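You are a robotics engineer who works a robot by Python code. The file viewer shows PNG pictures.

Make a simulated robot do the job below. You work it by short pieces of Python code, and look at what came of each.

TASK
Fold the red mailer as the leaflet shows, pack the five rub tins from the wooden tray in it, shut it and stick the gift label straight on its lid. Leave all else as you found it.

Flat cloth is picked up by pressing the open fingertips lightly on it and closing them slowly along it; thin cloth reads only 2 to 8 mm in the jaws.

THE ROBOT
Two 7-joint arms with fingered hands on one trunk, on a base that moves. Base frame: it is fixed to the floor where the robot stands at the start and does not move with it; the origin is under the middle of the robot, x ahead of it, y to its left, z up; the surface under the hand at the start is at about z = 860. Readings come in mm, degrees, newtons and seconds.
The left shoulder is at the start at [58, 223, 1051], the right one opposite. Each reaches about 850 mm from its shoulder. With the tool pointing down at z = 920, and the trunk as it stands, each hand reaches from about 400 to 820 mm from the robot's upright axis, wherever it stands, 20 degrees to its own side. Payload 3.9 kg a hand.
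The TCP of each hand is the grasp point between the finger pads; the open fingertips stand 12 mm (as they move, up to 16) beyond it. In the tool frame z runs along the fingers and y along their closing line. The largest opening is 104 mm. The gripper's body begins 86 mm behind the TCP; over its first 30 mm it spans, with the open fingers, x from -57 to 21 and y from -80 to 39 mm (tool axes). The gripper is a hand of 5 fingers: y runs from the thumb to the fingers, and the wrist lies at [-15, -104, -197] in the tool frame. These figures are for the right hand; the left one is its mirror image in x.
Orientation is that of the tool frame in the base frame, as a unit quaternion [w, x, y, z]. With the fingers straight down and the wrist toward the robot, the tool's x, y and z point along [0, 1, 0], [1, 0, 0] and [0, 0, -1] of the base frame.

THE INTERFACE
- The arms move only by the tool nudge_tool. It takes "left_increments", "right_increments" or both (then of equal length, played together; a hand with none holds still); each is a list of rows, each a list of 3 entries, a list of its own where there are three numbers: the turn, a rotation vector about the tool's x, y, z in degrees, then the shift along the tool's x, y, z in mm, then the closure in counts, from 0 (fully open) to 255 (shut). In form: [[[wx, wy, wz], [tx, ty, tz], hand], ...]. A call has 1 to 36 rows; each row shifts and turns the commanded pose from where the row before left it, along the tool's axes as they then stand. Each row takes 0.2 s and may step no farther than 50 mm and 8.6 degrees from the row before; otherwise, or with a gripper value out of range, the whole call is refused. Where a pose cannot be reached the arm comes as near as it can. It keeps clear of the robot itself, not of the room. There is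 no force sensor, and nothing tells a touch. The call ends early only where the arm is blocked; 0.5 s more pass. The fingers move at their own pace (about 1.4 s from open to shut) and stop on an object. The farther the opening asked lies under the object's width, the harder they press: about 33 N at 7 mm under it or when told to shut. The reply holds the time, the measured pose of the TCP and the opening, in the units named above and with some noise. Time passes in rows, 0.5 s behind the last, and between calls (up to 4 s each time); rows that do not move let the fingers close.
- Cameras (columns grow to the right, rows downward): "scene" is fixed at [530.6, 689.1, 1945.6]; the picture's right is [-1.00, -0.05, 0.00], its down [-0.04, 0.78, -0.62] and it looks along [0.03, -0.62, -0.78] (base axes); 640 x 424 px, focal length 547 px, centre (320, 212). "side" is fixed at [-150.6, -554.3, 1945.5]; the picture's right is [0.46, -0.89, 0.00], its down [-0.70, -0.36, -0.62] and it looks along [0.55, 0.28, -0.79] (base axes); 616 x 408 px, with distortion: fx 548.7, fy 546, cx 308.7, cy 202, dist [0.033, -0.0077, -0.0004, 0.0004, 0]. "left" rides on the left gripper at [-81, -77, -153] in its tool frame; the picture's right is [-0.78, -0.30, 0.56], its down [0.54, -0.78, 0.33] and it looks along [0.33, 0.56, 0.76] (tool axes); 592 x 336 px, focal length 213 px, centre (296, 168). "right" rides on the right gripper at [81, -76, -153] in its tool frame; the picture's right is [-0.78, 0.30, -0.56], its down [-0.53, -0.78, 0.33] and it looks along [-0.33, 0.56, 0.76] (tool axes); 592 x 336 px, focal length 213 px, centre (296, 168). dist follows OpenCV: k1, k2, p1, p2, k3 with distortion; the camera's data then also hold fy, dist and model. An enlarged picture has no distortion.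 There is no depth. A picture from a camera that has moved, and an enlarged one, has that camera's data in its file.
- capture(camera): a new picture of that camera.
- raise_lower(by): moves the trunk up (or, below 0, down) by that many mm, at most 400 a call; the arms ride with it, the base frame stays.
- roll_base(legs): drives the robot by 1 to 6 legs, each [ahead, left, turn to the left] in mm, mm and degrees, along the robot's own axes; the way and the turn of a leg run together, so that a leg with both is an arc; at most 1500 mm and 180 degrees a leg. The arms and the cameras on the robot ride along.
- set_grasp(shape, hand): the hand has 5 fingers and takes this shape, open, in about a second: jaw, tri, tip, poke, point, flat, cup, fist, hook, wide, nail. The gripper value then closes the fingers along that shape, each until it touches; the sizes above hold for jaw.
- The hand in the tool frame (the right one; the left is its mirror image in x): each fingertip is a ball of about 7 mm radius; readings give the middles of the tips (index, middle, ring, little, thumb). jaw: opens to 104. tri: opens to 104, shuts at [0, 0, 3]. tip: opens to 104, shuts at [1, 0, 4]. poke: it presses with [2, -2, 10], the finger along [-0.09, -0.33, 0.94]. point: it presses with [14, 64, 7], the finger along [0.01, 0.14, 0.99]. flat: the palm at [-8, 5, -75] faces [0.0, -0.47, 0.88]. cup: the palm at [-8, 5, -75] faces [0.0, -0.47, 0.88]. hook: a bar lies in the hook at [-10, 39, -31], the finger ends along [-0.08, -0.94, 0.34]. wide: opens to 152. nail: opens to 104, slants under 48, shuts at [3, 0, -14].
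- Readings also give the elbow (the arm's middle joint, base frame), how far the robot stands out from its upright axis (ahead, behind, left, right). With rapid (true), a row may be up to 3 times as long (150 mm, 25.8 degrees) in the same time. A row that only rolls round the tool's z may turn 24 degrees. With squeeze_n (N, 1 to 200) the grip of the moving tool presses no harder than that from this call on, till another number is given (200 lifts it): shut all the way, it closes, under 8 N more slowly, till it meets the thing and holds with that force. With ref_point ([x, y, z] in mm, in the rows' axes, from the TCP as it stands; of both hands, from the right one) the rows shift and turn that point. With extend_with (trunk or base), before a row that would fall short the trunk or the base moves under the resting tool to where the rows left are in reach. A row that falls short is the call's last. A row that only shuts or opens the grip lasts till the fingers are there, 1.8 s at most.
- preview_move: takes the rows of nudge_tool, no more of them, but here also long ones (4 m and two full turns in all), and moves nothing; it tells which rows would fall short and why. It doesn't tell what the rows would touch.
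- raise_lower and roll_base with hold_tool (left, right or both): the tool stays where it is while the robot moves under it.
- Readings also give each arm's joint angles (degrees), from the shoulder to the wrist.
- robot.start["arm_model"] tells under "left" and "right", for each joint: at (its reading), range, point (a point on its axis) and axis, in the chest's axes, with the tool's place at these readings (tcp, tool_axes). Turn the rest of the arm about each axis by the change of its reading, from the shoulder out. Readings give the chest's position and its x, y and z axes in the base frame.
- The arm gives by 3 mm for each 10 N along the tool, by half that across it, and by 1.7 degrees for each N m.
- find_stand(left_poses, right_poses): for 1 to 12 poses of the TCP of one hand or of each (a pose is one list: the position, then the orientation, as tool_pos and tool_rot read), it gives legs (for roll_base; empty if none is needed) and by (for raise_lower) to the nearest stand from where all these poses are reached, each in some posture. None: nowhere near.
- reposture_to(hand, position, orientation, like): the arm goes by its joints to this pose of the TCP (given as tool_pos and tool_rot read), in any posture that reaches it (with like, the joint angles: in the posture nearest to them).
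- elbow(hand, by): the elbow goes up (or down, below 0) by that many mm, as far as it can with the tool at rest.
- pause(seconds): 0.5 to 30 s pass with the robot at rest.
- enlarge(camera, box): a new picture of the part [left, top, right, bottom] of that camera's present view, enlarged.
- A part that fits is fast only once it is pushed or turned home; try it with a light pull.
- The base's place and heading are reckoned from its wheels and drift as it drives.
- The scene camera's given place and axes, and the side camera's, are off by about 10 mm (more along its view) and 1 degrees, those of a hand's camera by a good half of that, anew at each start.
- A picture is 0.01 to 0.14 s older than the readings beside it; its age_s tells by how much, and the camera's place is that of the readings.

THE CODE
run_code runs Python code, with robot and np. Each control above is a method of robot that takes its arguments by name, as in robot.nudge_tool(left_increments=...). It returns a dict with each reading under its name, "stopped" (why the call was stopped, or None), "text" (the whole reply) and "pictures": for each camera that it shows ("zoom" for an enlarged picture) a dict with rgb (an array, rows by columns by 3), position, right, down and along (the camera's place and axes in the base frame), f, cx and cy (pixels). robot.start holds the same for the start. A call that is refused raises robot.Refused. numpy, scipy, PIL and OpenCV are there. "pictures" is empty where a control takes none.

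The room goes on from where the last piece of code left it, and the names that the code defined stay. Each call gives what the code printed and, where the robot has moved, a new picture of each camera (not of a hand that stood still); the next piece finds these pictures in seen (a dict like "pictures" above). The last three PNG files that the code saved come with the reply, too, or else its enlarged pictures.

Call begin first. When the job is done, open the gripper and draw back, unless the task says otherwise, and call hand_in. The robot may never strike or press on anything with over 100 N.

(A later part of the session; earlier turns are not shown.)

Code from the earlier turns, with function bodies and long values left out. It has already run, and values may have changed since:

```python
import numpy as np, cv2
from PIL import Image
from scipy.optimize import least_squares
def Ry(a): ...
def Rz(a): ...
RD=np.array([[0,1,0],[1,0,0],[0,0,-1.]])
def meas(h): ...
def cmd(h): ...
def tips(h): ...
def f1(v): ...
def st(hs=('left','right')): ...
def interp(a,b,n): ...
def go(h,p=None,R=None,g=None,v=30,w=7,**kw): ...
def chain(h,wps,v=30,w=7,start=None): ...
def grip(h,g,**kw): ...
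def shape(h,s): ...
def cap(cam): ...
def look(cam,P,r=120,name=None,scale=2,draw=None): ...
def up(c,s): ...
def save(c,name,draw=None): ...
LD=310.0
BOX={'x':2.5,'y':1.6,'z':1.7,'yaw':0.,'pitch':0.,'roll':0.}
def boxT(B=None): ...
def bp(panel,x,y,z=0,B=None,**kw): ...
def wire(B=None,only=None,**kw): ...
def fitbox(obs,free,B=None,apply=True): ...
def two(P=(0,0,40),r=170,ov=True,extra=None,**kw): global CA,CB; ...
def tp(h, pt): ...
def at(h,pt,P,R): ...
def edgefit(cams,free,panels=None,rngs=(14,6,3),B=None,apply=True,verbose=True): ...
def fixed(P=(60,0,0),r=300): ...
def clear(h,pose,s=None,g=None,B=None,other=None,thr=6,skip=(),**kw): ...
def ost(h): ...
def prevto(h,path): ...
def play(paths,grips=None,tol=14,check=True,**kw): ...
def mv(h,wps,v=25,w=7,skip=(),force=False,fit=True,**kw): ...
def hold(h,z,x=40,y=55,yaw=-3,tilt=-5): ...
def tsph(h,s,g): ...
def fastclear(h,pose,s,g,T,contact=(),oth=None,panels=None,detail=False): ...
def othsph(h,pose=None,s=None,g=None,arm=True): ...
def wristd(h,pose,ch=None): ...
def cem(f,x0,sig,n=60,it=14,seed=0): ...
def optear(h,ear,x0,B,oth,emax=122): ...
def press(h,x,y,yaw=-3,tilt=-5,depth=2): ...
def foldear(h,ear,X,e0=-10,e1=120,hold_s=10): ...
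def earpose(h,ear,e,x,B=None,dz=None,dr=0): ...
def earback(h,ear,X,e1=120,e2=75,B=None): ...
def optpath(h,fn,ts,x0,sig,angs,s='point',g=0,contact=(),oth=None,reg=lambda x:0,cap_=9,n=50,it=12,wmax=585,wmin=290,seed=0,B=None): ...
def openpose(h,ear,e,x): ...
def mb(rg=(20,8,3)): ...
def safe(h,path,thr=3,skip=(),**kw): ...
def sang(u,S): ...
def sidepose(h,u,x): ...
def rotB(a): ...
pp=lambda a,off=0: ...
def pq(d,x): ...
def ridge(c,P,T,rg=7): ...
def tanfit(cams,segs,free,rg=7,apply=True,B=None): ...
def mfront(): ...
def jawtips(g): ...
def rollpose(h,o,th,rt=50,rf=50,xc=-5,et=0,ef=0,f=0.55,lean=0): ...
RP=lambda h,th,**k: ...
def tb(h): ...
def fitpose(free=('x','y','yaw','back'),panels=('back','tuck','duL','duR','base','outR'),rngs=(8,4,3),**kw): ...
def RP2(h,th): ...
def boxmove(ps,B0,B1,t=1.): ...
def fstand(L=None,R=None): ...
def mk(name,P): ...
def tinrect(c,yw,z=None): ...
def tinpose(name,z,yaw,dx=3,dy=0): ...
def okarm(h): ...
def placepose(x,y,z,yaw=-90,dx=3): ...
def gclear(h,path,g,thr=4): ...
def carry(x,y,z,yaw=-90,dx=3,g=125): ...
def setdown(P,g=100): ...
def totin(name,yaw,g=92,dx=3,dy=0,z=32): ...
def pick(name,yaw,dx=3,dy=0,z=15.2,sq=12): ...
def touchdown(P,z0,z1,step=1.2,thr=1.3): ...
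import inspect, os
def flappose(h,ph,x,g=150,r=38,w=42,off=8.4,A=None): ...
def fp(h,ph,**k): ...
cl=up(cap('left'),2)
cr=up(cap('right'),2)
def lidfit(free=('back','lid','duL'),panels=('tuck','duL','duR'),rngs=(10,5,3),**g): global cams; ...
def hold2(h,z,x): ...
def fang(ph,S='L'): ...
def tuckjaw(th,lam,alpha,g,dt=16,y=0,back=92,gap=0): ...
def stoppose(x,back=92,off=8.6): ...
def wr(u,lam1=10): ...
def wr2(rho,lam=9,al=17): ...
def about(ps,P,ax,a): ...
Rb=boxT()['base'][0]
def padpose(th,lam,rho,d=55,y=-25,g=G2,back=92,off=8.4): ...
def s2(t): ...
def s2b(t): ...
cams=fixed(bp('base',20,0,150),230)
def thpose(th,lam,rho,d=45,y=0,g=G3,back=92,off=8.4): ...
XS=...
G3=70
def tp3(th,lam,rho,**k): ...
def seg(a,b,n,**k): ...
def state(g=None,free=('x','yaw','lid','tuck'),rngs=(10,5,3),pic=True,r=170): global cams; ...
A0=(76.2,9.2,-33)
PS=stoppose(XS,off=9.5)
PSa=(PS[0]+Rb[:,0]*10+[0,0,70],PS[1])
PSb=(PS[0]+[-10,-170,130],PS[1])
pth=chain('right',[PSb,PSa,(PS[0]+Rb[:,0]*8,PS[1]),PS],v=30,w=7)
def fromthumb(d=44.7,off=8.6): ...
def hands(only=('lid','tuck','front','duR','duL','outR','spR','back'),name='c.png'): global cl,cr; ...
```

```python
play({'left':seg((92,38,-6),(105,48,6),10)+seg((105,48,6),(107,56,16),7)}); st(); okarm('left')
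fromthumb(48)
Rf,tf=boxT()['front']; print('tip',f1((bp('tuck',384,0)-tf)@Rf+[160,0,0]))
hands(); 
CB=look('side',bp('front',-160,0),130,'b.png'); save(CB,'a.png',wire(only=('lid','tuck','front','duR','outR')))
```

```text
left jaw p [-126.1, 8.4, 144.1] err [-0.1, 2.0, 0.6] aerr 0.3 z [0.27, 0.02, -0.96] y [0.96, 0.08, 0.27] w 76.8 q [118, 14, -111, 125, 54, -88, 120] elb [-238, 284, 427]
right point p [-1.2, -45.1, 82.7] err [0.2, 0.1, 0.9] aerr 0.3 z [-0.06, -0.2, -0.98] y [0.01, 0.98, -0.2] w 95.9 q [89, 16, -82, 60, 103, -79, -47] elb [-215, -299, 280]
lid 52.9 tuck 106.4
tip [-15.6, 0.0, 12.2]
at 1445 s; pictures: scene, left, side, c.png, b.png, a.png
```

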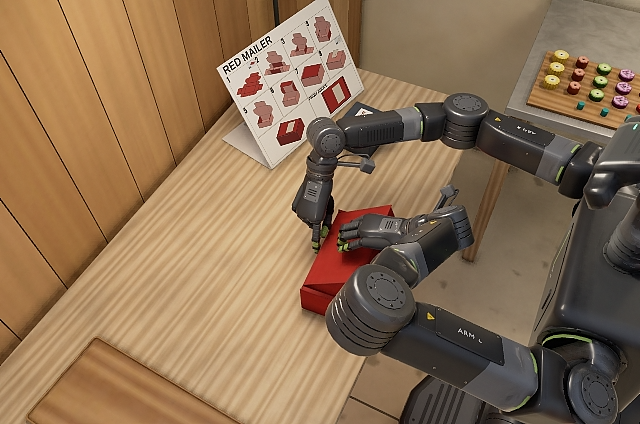

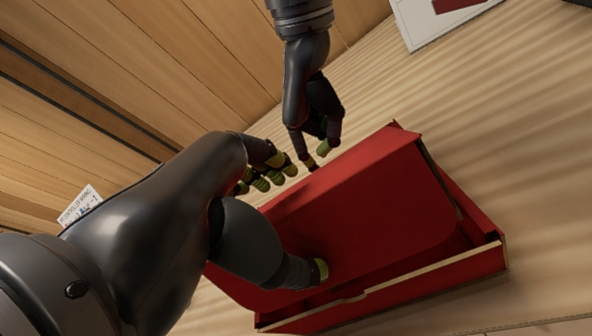

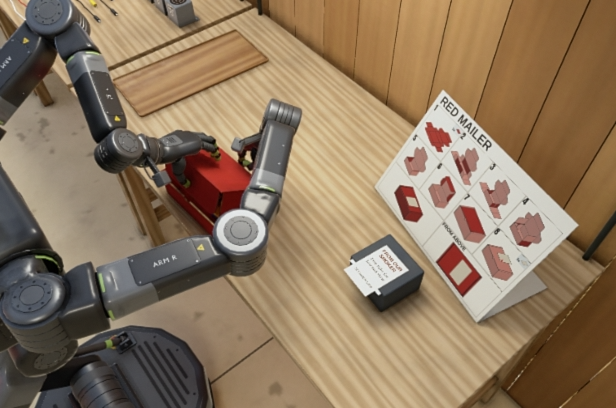

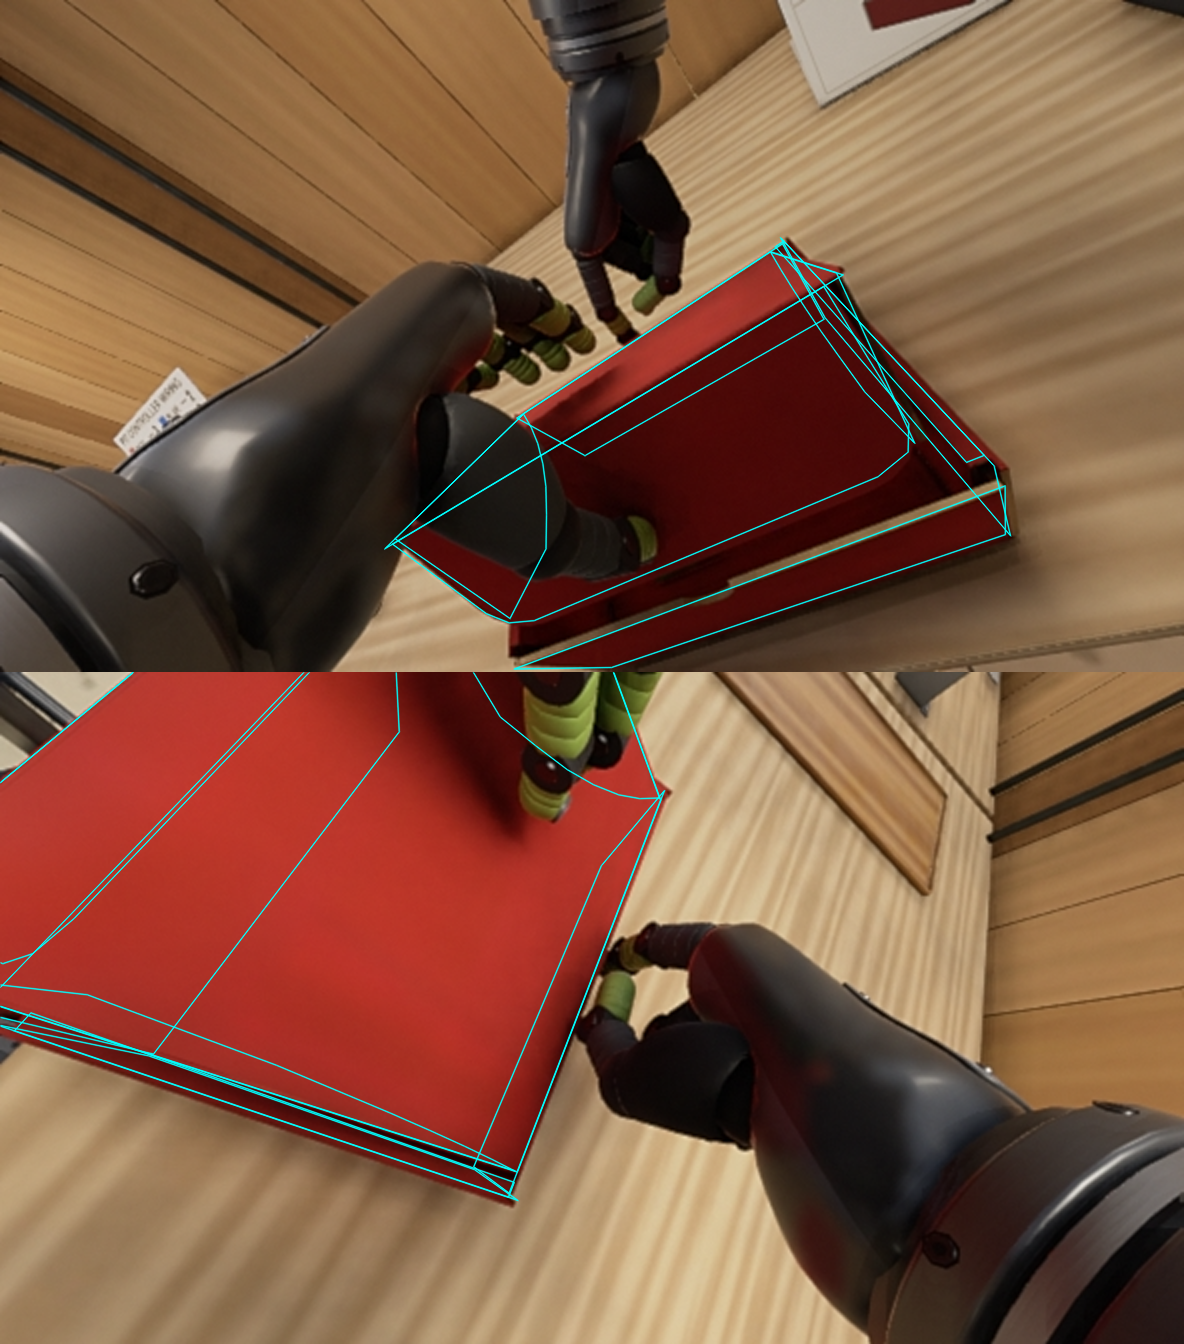

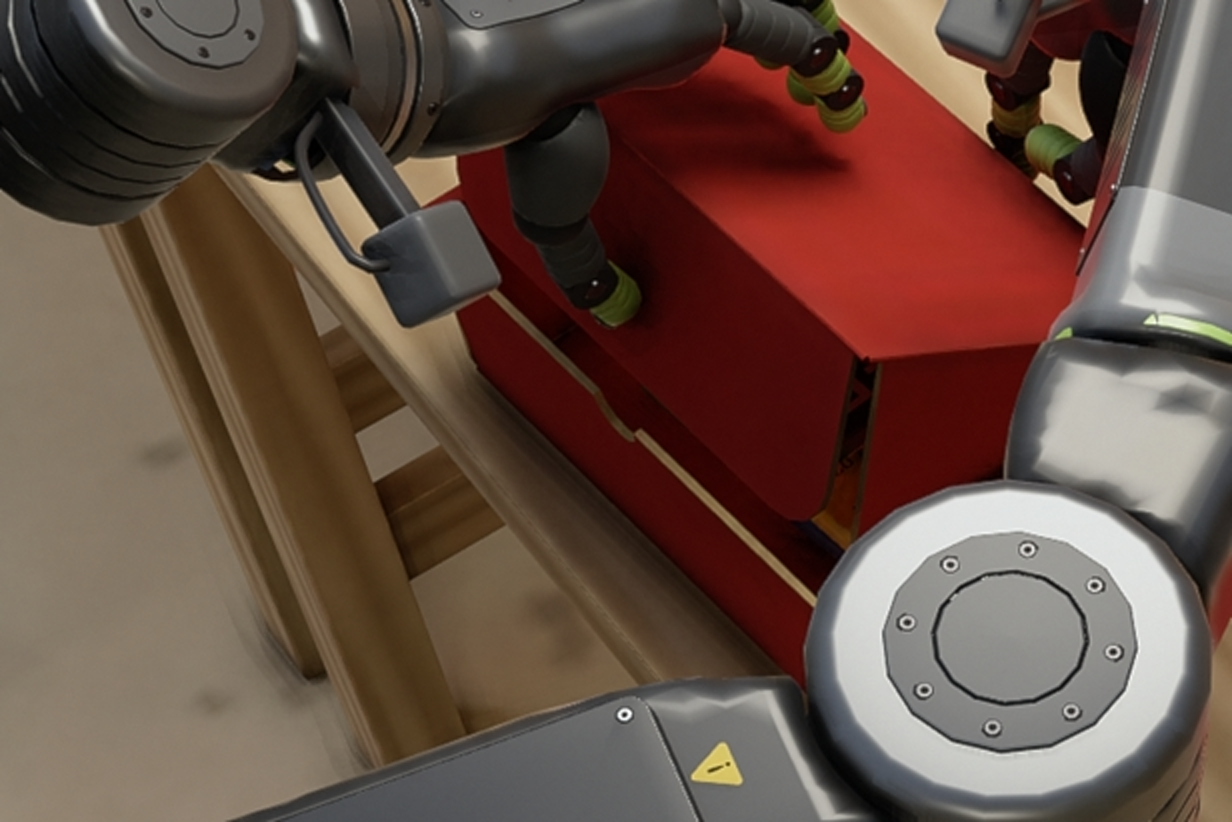

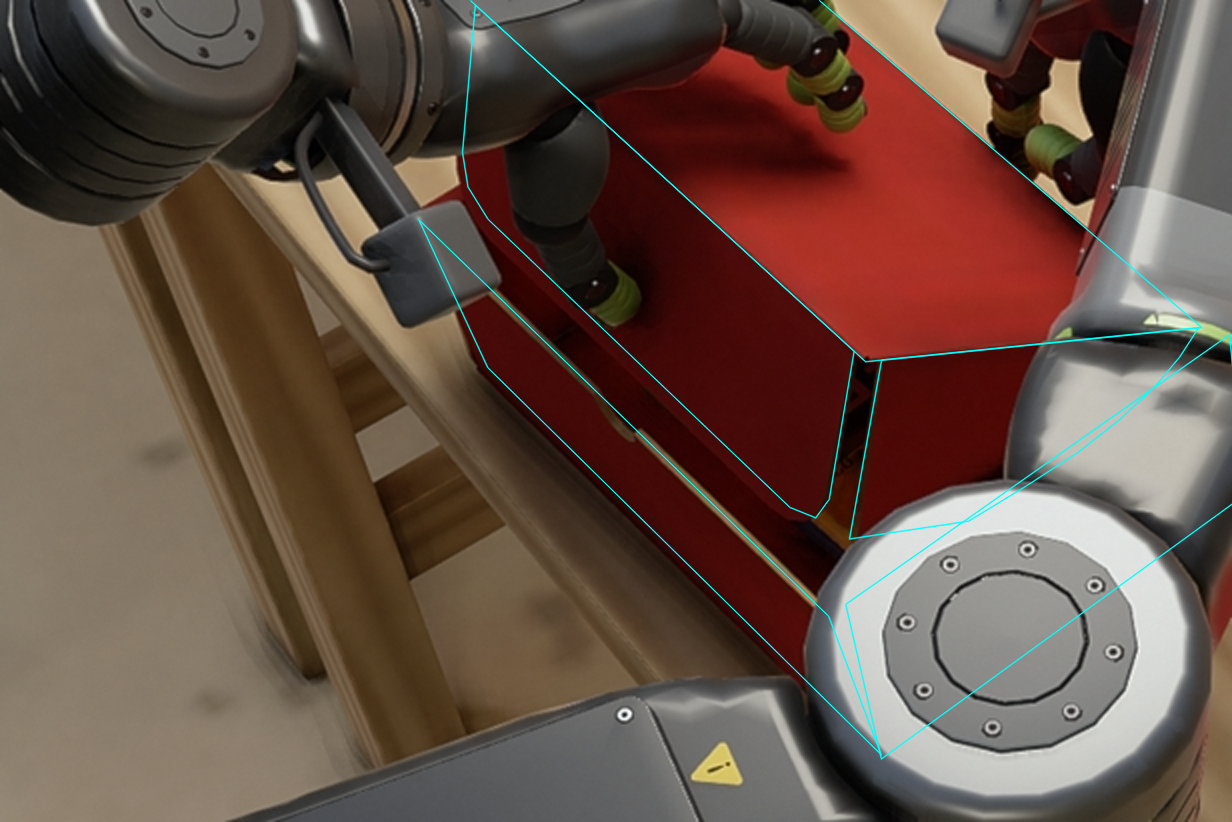

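```python
play({'left':seg((107,56,16),(106,62,20),5)+seg((106,62,20),(103.5,68.5,23),5)}); st(); okarm('left')
fromthumb(48)
Rf,tf=boxT()['front']; print('tip',f1((bp('tuck',384,0)-tf)@Rf+[160,0,0]))
Rl,tl=boxT()['lid']; print('tips on lid',[f1((p-tl)@Rl-[LD,0,0]) for p in tips('left')])
hands(); 
CB=look('side',bp('front',-160,0),130,'b.png'); CA=look('scene',bp('base',0,60,80),130,'a.png')
```

```text
left jaw p [-135.8, 7.9, 117.8] err [0.8, 2.3, 0.8] aerr 0.1 z [0.39, 0.03, -0.92] y [0.92, 0.07, 0.39] w 75.1 q [116, 9, -116, 129, 45, -95, 130] elb [-227, 253, 411]
right point p [-1.1, -45.3, 82.6] err [0.3, -0.1, 0.8] aerr 0.4 z [-0.06, -0.2, -0.98] y [0.01, 0.98, -0.2] w 95.9 q [89, 16, -82, 60, 103, -79, -47] elb [-210, -300, 278]
lid 65.3 tuck 104.4
tip [15.4, 0.0, 7.0]
tips on lid [[-68.9, -4.0, -15.6], [-68.8, 13.9, -16.7], [-66.0, 30.4, -18.4], [-56.6, 44.2, -30.5], [-3.6, 2.0, 48.6]]
at 1447 s; pictures: scene, left, side, c.png, b.png, a.png
```

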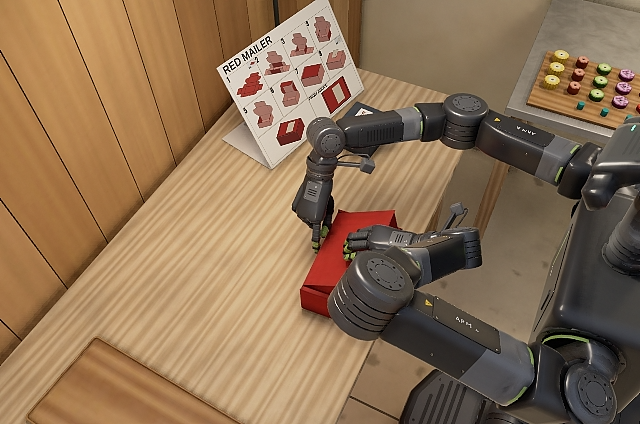

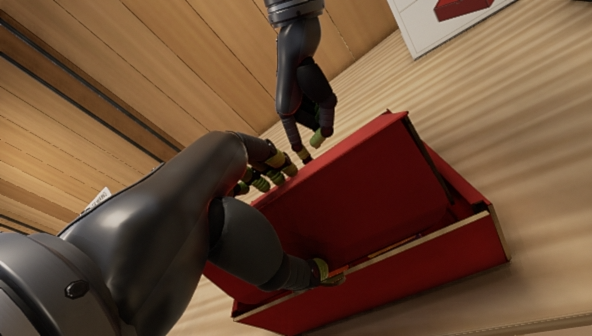

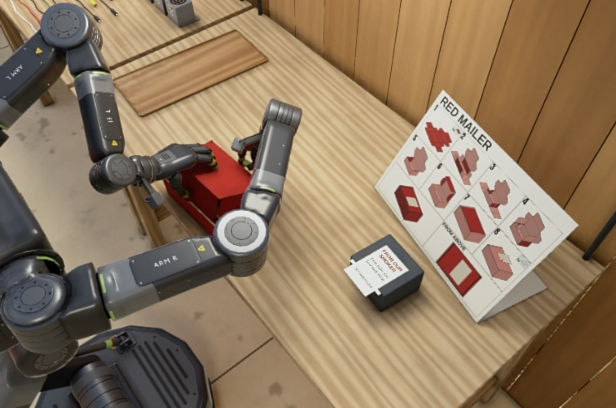

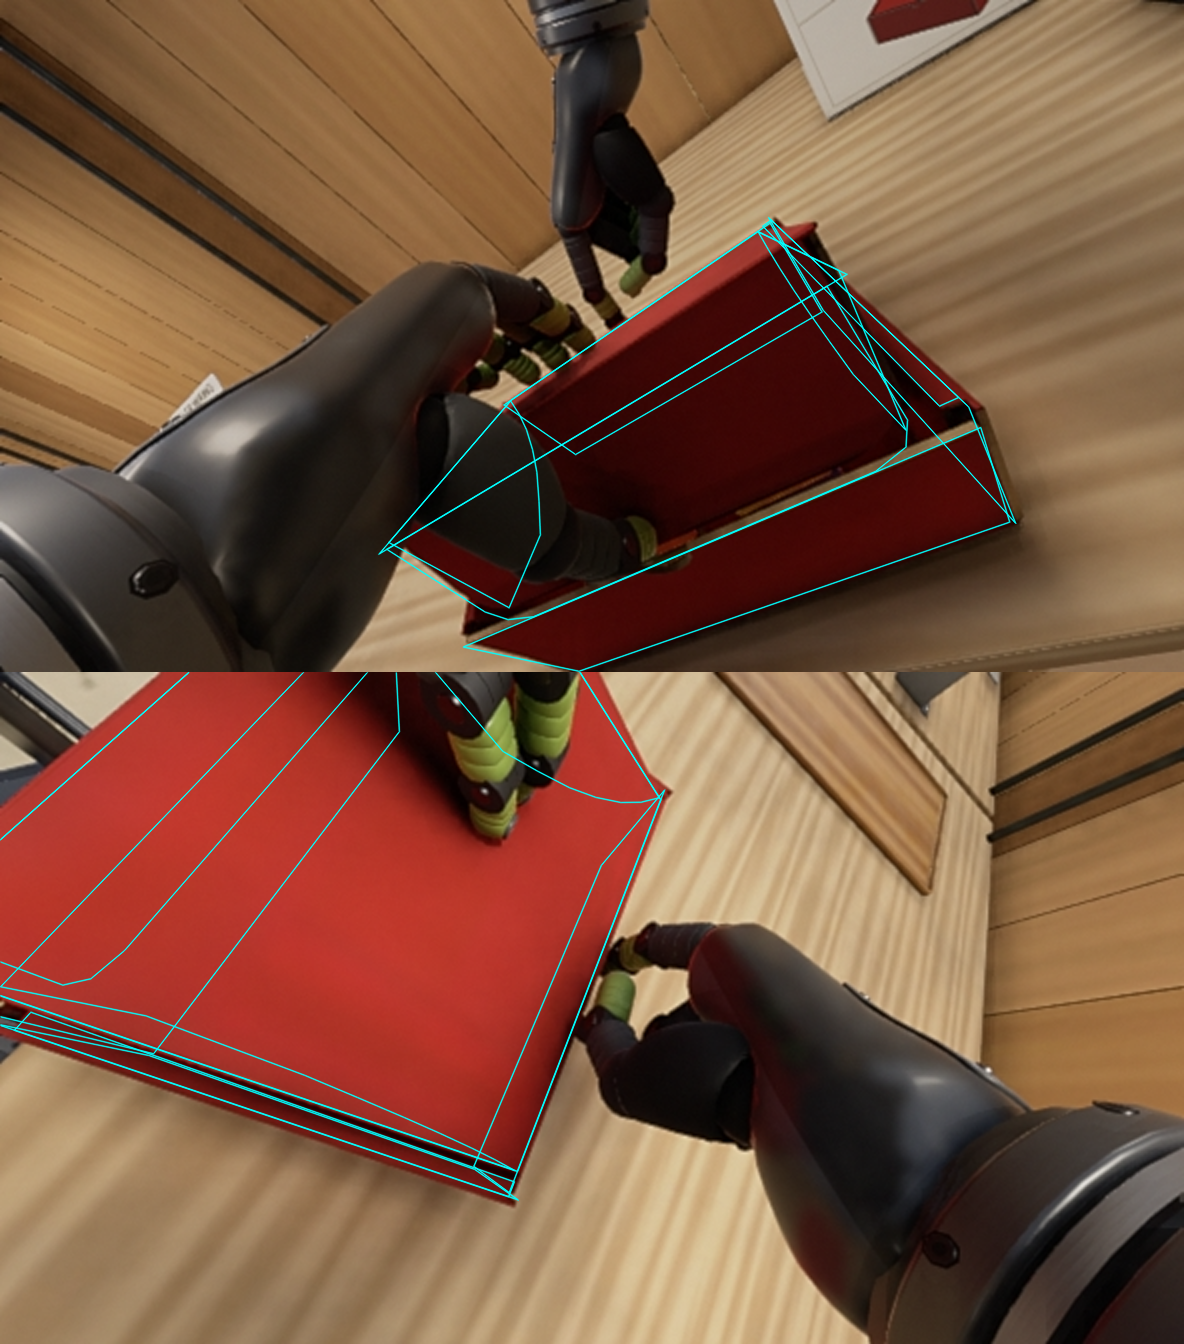

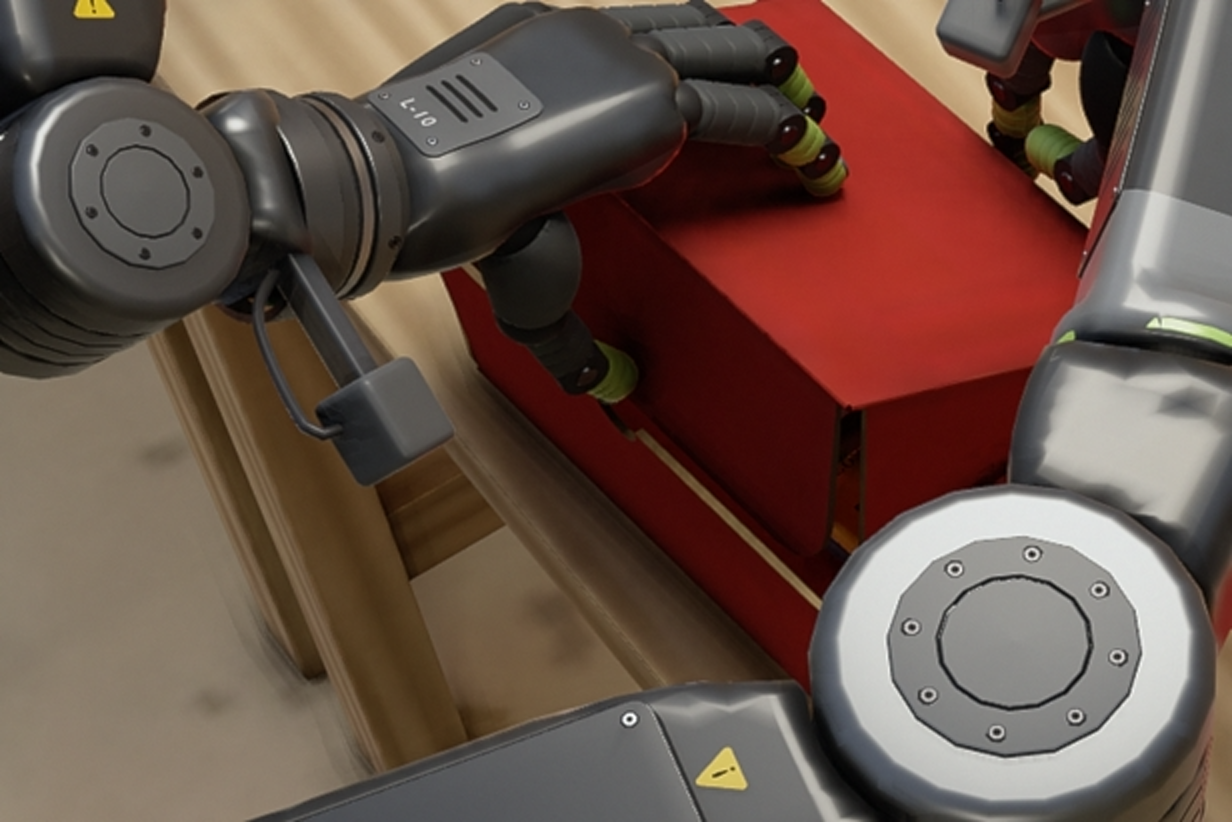

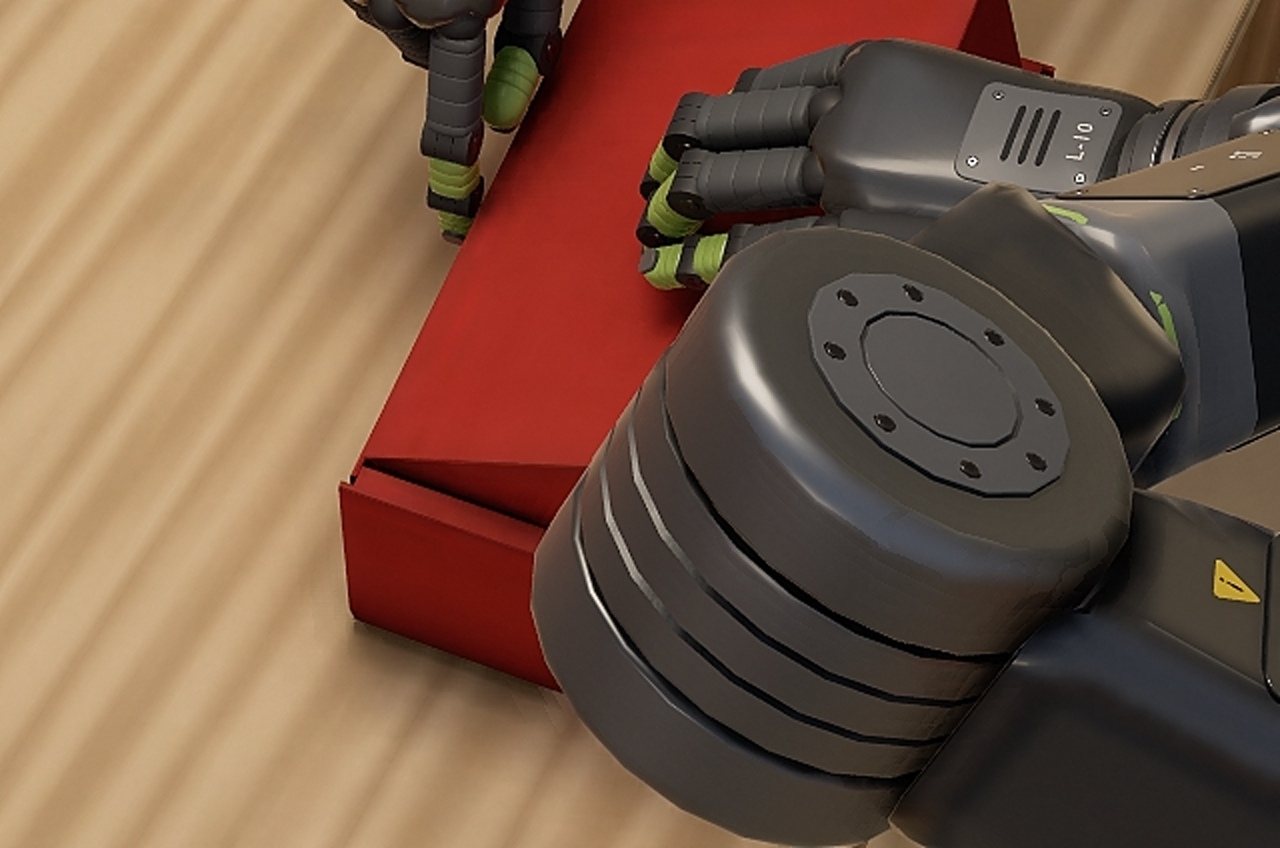

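```python
fitbox([(CB,'lid',(LD,-103,-0.8),(850,408)),(cl,'lid',(LD,-103,-0.8),(814,226)),(CB,'tuck',(379,-93),(818,553)),(cl,'tuck',(379,-93),(896,432))],['lid','tuck'])
Rf,tf=boxT()['front']; print('tip',f1((bp('tuck',384,0)-tf)@Rf+[160,0,0]))
Rl,tl=boxT()['lid']; print('tips on lid',[f1((p-tl)@Rl-[LD,0,0]) for p in tips('left')]); Rt,tt=boxT()['tuck']; print('thumb',f1((tips('left')[4]-tt)@Rt-[LD,0,0]))
print(clear('left',meas('left'),thr=8))
save(CB,'b.png',wire(only=('lid','tuck','front','duR','outR')))
z=look('left',bp('front',-160,-45),70,'a.png')
```

```text
{'lid': 59.7, 'tuck': 104.5} res [0.6, 0.2, 1.7, 2.4]
tip [0.9, 0.0, 7.6]
tips on lid [[-67.7, -4.0, -7.7], [-67.6, 13.9, -8.7], [-64.6, 30.4, -10.2], [-54.1, 44.2, -21.3], [-9.0, 2.0, 62.6]]
thumb [62.9, 2.0, -7.0]
{'front:t3': 6.4, 'lid:i2': 3.6, 'lid:i3': -1.4, 'lid:m3': -1.5, 'lid:r3': 1.6, 'tuck:t2': 5.9, 'tuck:t3': -3.4}
at 1447 s; pictures: b.png, a.png
```

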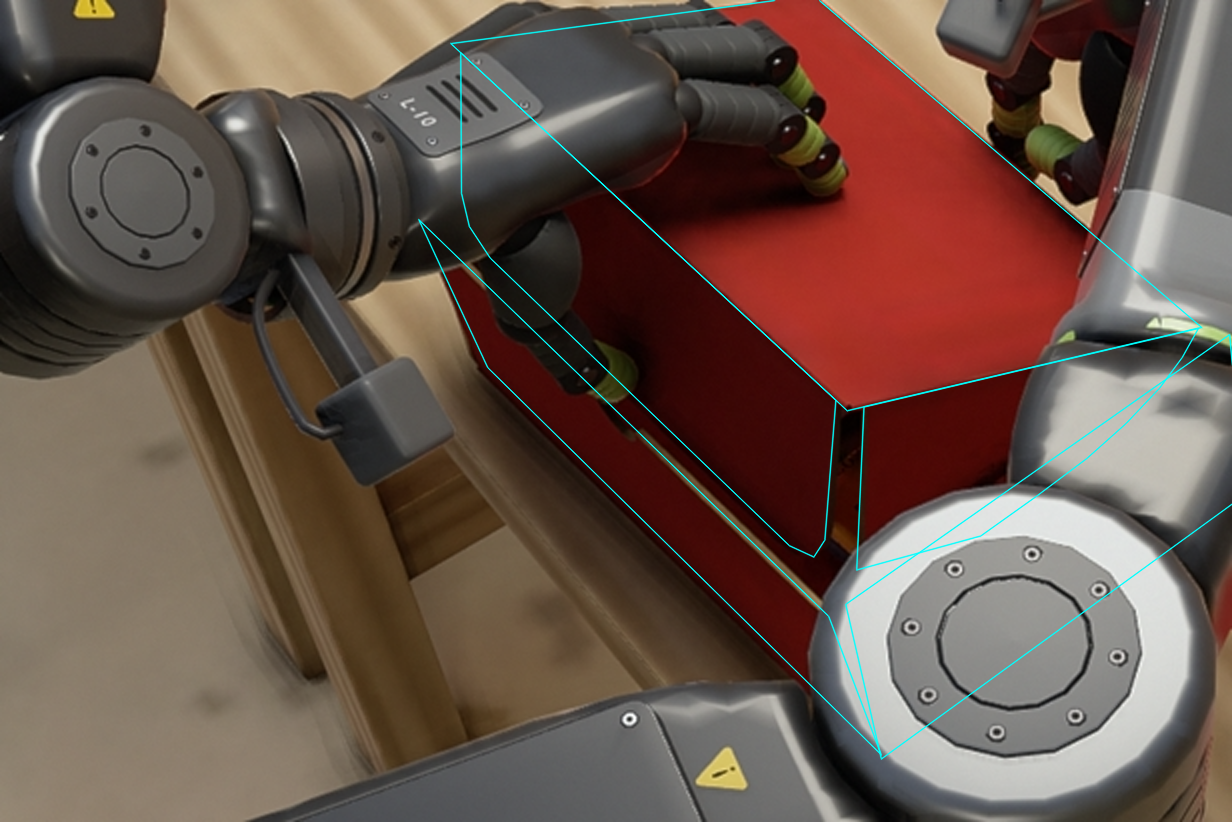

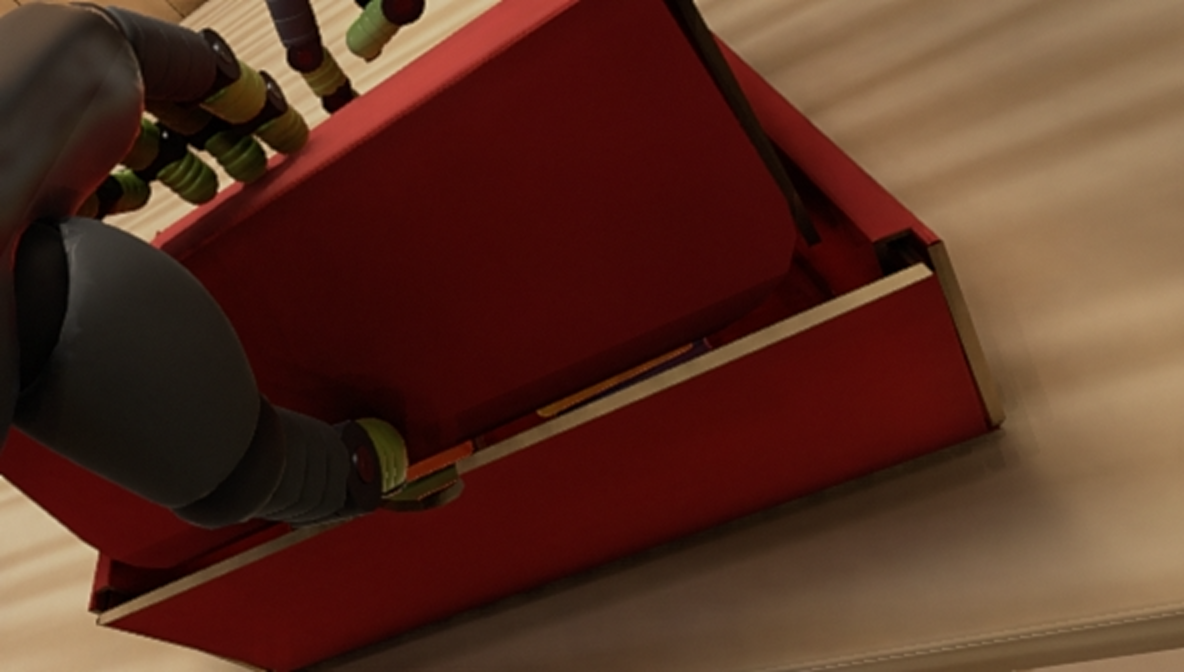

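```python
Rb=boxT()['base'][0]
C=cmd('left'); Pth=C[0]+C[1]@tp('left',jawtips(G3)[1]); Pix=C[0]+C[1]@tp('left',jawtips(G3)[0]); Rl,tl=boxT()['lid']; vix=(Pix-tl)@Rl; print(f1(vix-[LD,0,0]))
L0=BOX['lid']
def pinch(lid,dth):
    Rl,tl=boxT(dict(BOX,lid=lid))['lid']; F=tl+Rl@vix; T=Pth+Rb@np.array(dth,float); v=(F-T)@Rb; dist=np.hypot(v[0],v[2]); g=(119-dist)/104*255
    rho=np.degrees(np.arctan2(v[2],v[0]))+np.degrees(1/dist)
    return at('left',jawtips(g)[1],T,Rz(BOX['yaw'])@Ry(-rho)@RD),g,rho
pl=[pinch(L0+dl,(dx,0,dz)) for dl,dx,dz in [(0,0,0),(3.5,-0.5,-2),(7,-1.5,-3),(10.5,-2.5,-3),(14,-3.5,-3)]]
for ps,g,rho in pl: print(f1(ps[0]),round(g),round(rho,1))
pth=[];gs=[]
for a,b in zip(pl[:-1],pl[1:]):
    pth+=interp(a[0],b[0],2); gs+=[round(a[1]),round(b[1])]
play({'left':pth},{'left':gs}); st(); okarm('left')
BOX.update(lid=L0+13,tuck=98); hands(); CB=look('side',bp('front',-160,0),130,'b.png'); z=look('left',bp('front',-160,-45),70,'a.png')
```

```text
[-66.1, -6.0, -7.1]
[-136.6, 5.6, 117.0] 70 23.0
[-138.1, 5.4, 113.9] 77 22.1
[-139.7, 5.3, 111.1] 83 20.3
[-141.2, 5.2, 108.9] 89 17.5
[-142.4, 5.1, 106.5] 95 14.5
left jaw p [-141.1, 6.1, 107.4] err [1.3, 1.0, 0.9] aerr 0.5 z [0.26, 0.02, -0.97] y [0.96, 0.07, 0.26] w 67.3 q [115, 12, -113, 127, 51, -90, 125] elb [-228, 271, 407]
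right point p [-1.1, -45.2, 82.5] err [0.3, 0.1, 0.7] aerr 0.4 z [-0.06, -0.2, -0.98] y [0.01, 0.98, -0.2] w 95.9 q [89, 16, -82, 60, 103, -79, -47] elb [-210, -300, 278]
at 1449 s; pictures: scene, left, side, c.png, b.png, a.png
```

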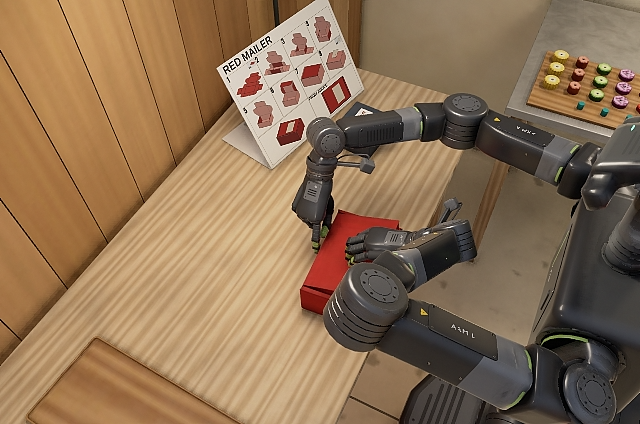

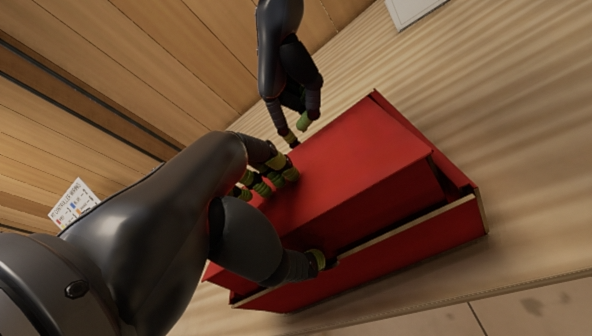

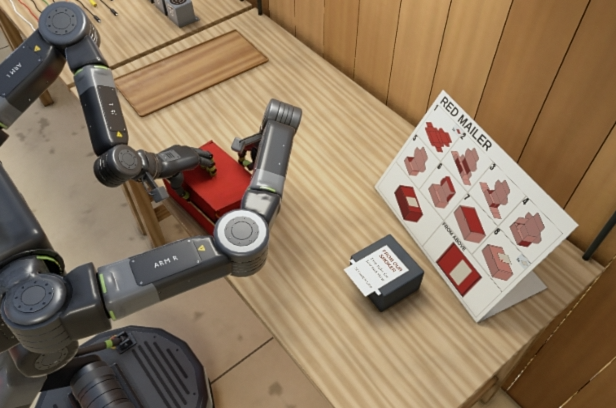

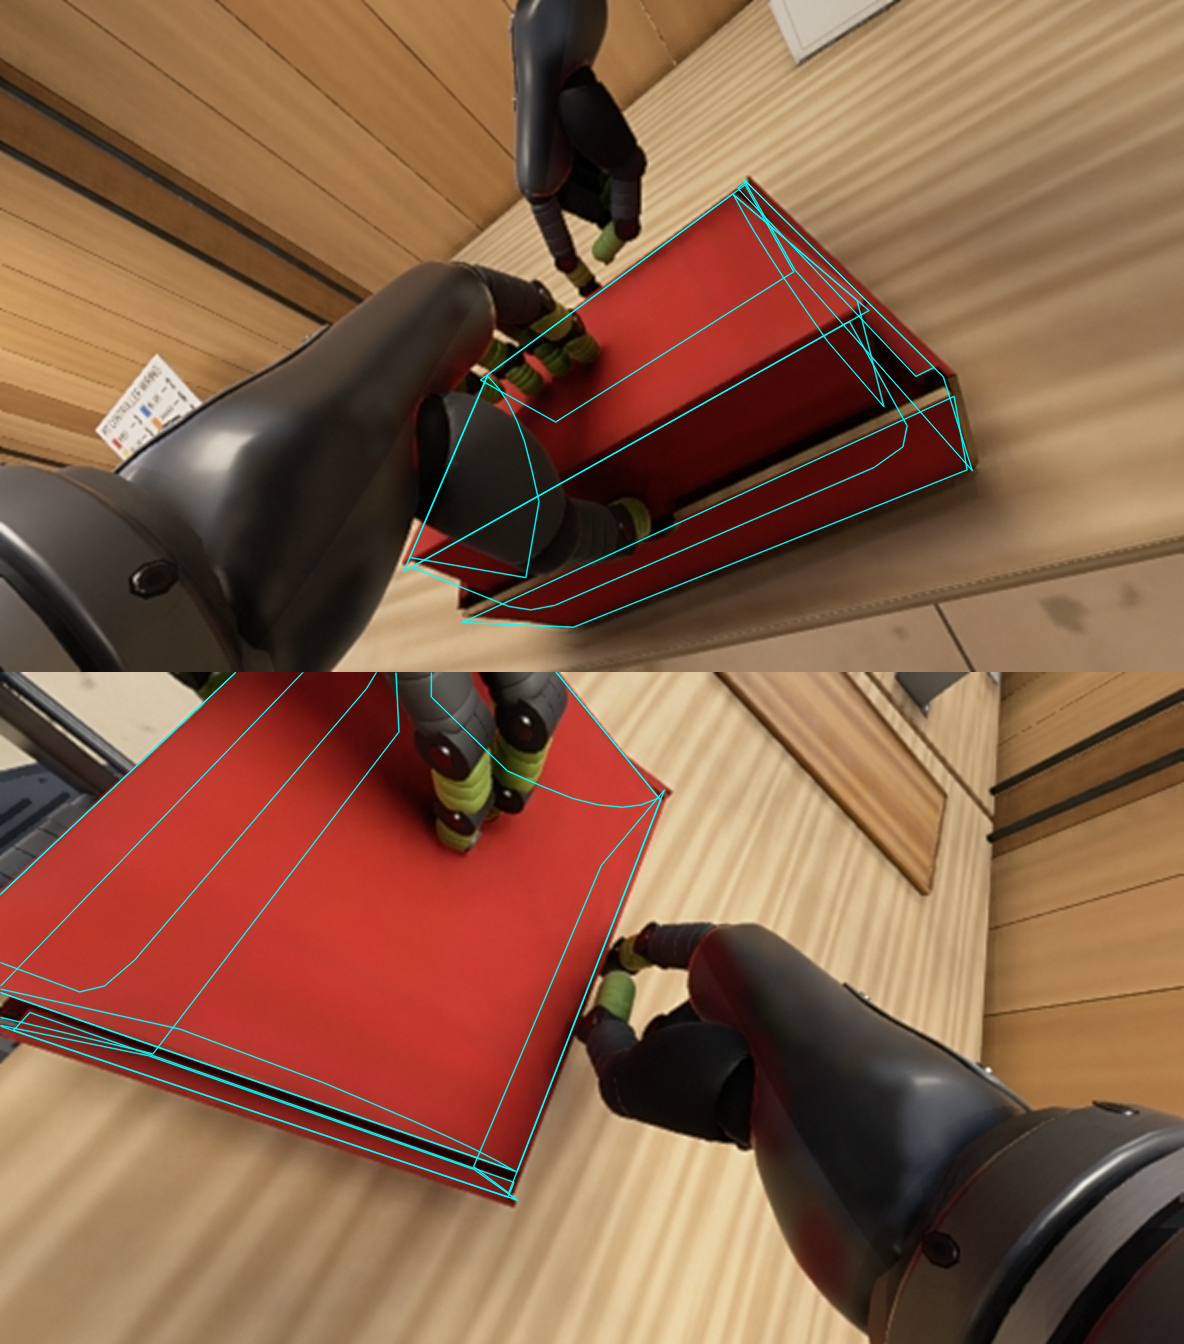

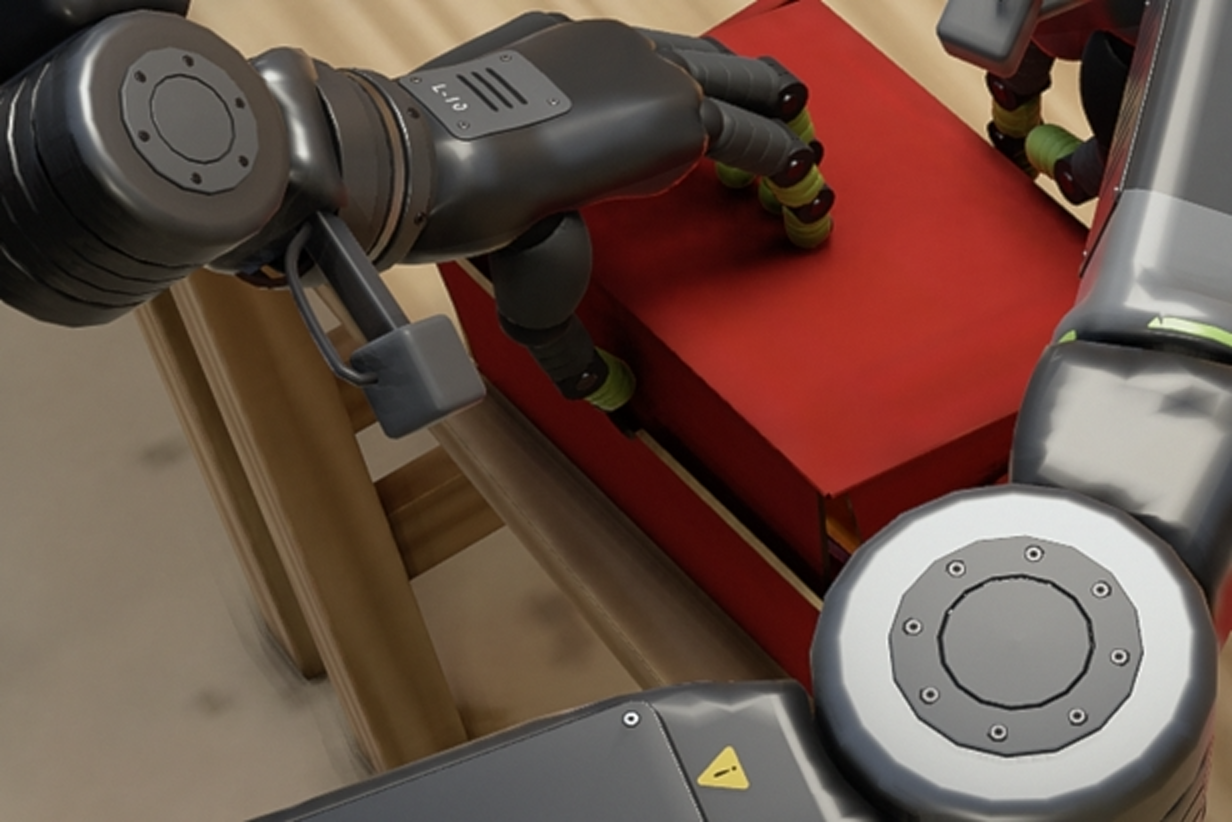

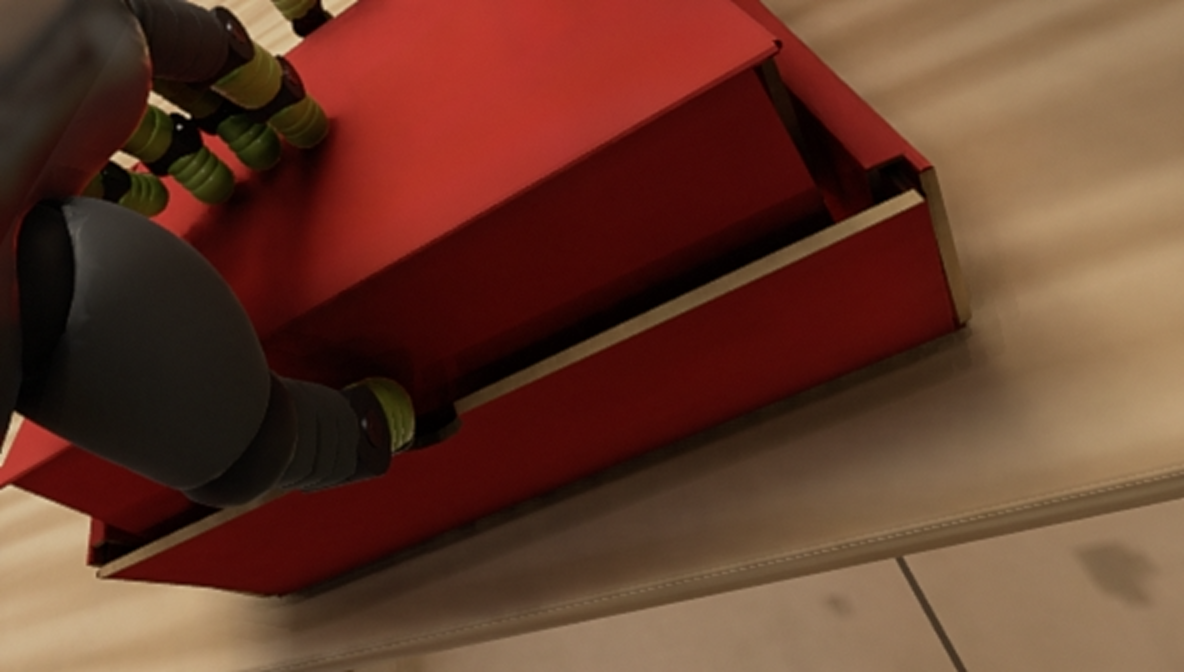

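```python
pl=[pinch(L0+dl,(dx,0,dz)) for dl,dx,dz in [(14,-3.5,-3),(17,-7,-2),(20,-11,-1),(23,-15,0),(26,-19,0),(28.5,-22,0)]]
for ps,g,rho in pl: print(f1(ps[0]),round(g),round(rho,1))
pth=[];gs=[]
for a,b in zip(pl[:-1],pl[1:]):
    pth+=interp(a[0],b[0],2); gs+=[round(a[1]),round(b[1])]
print([clear('left',p[0],'jaw',p[1],other=ost('right'),thr=3,lid=L0+d,tuck=90,skip=('tuck',)) for p,d in zip(pl,(14,17,20,23,26,28.5))])
play({'left':pth},{'left':gs}); st(); okarm('left'); print(f1(tips('left')[0]),f1(tips('left')[4]))
BOX.update(lid=L0+28,tuck=86); hands(); CB=look('side',bp('front',-160,0),130,'b.png'); z=look('left',bp('front',-160,-45),80,'a.png')
```

```text
[-142.4, 5.1, 106.5] 95 14.5
[-144.6, 4.9, 104.9] 92 10.6
[-147.0, 4.7, 103.3] 87 6.7
[-149.2, 4.6, 101.6] 80 2.9
[-151.4, 4.4, 99.4] 72 0.1
[-153.0, 4.3, 97.5] 65 -2.2
[{'front:t3': 1.2, 'lid:i3': -2.2, 'lid:m3': -2.7, 'lid:r3': 1.6}, {'front:t3': 2.2, 'lid:i3': -2.1, 'lid:m3': -2.6, 'lid:r3': 1.8}, {'lid:i3': -2.0, 'lid:m3': -2.6, 'lid:r3': 2.0}, {'lid:i3': -1.9, 'lid:m3': -2.5, 'lid:r3': 2.2}, {'lid:i3': -1.8, 'lid:m3': -2.5, 'lid:r3': 2.2}, {'lid:i3': -1.7, 'lid:m3': -2.5, 'lid:r3': 2.3}]
left jaw p [-152.4, 6.5, 98.3] err [0.6, 2.2, 0.8] aerr 0.5 z [-0.03, -0.0, -1.0] y [1.0, 0.08, -0.03] w 78.3 q [113, 17, -109, 121, 66, -81, 113] elb [-232, 296, 402]
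right point p [-1.1, -44.9, 82.6] err [0.3, 0.3, 0.8] aerr 0.3 z [-0.06, -0.2, -0.98] y [0.01, 0.98, -0.2] w 95.9 q [89, 16, -82, 60, 103, -79, -47] elb [-214, -297, 276]
[-107.4, 4.0, 92.6] [-196.0, 3.8, 96.5]
at 1452 s; pictures: scene, left, side, c.png, b.png, a.png
```

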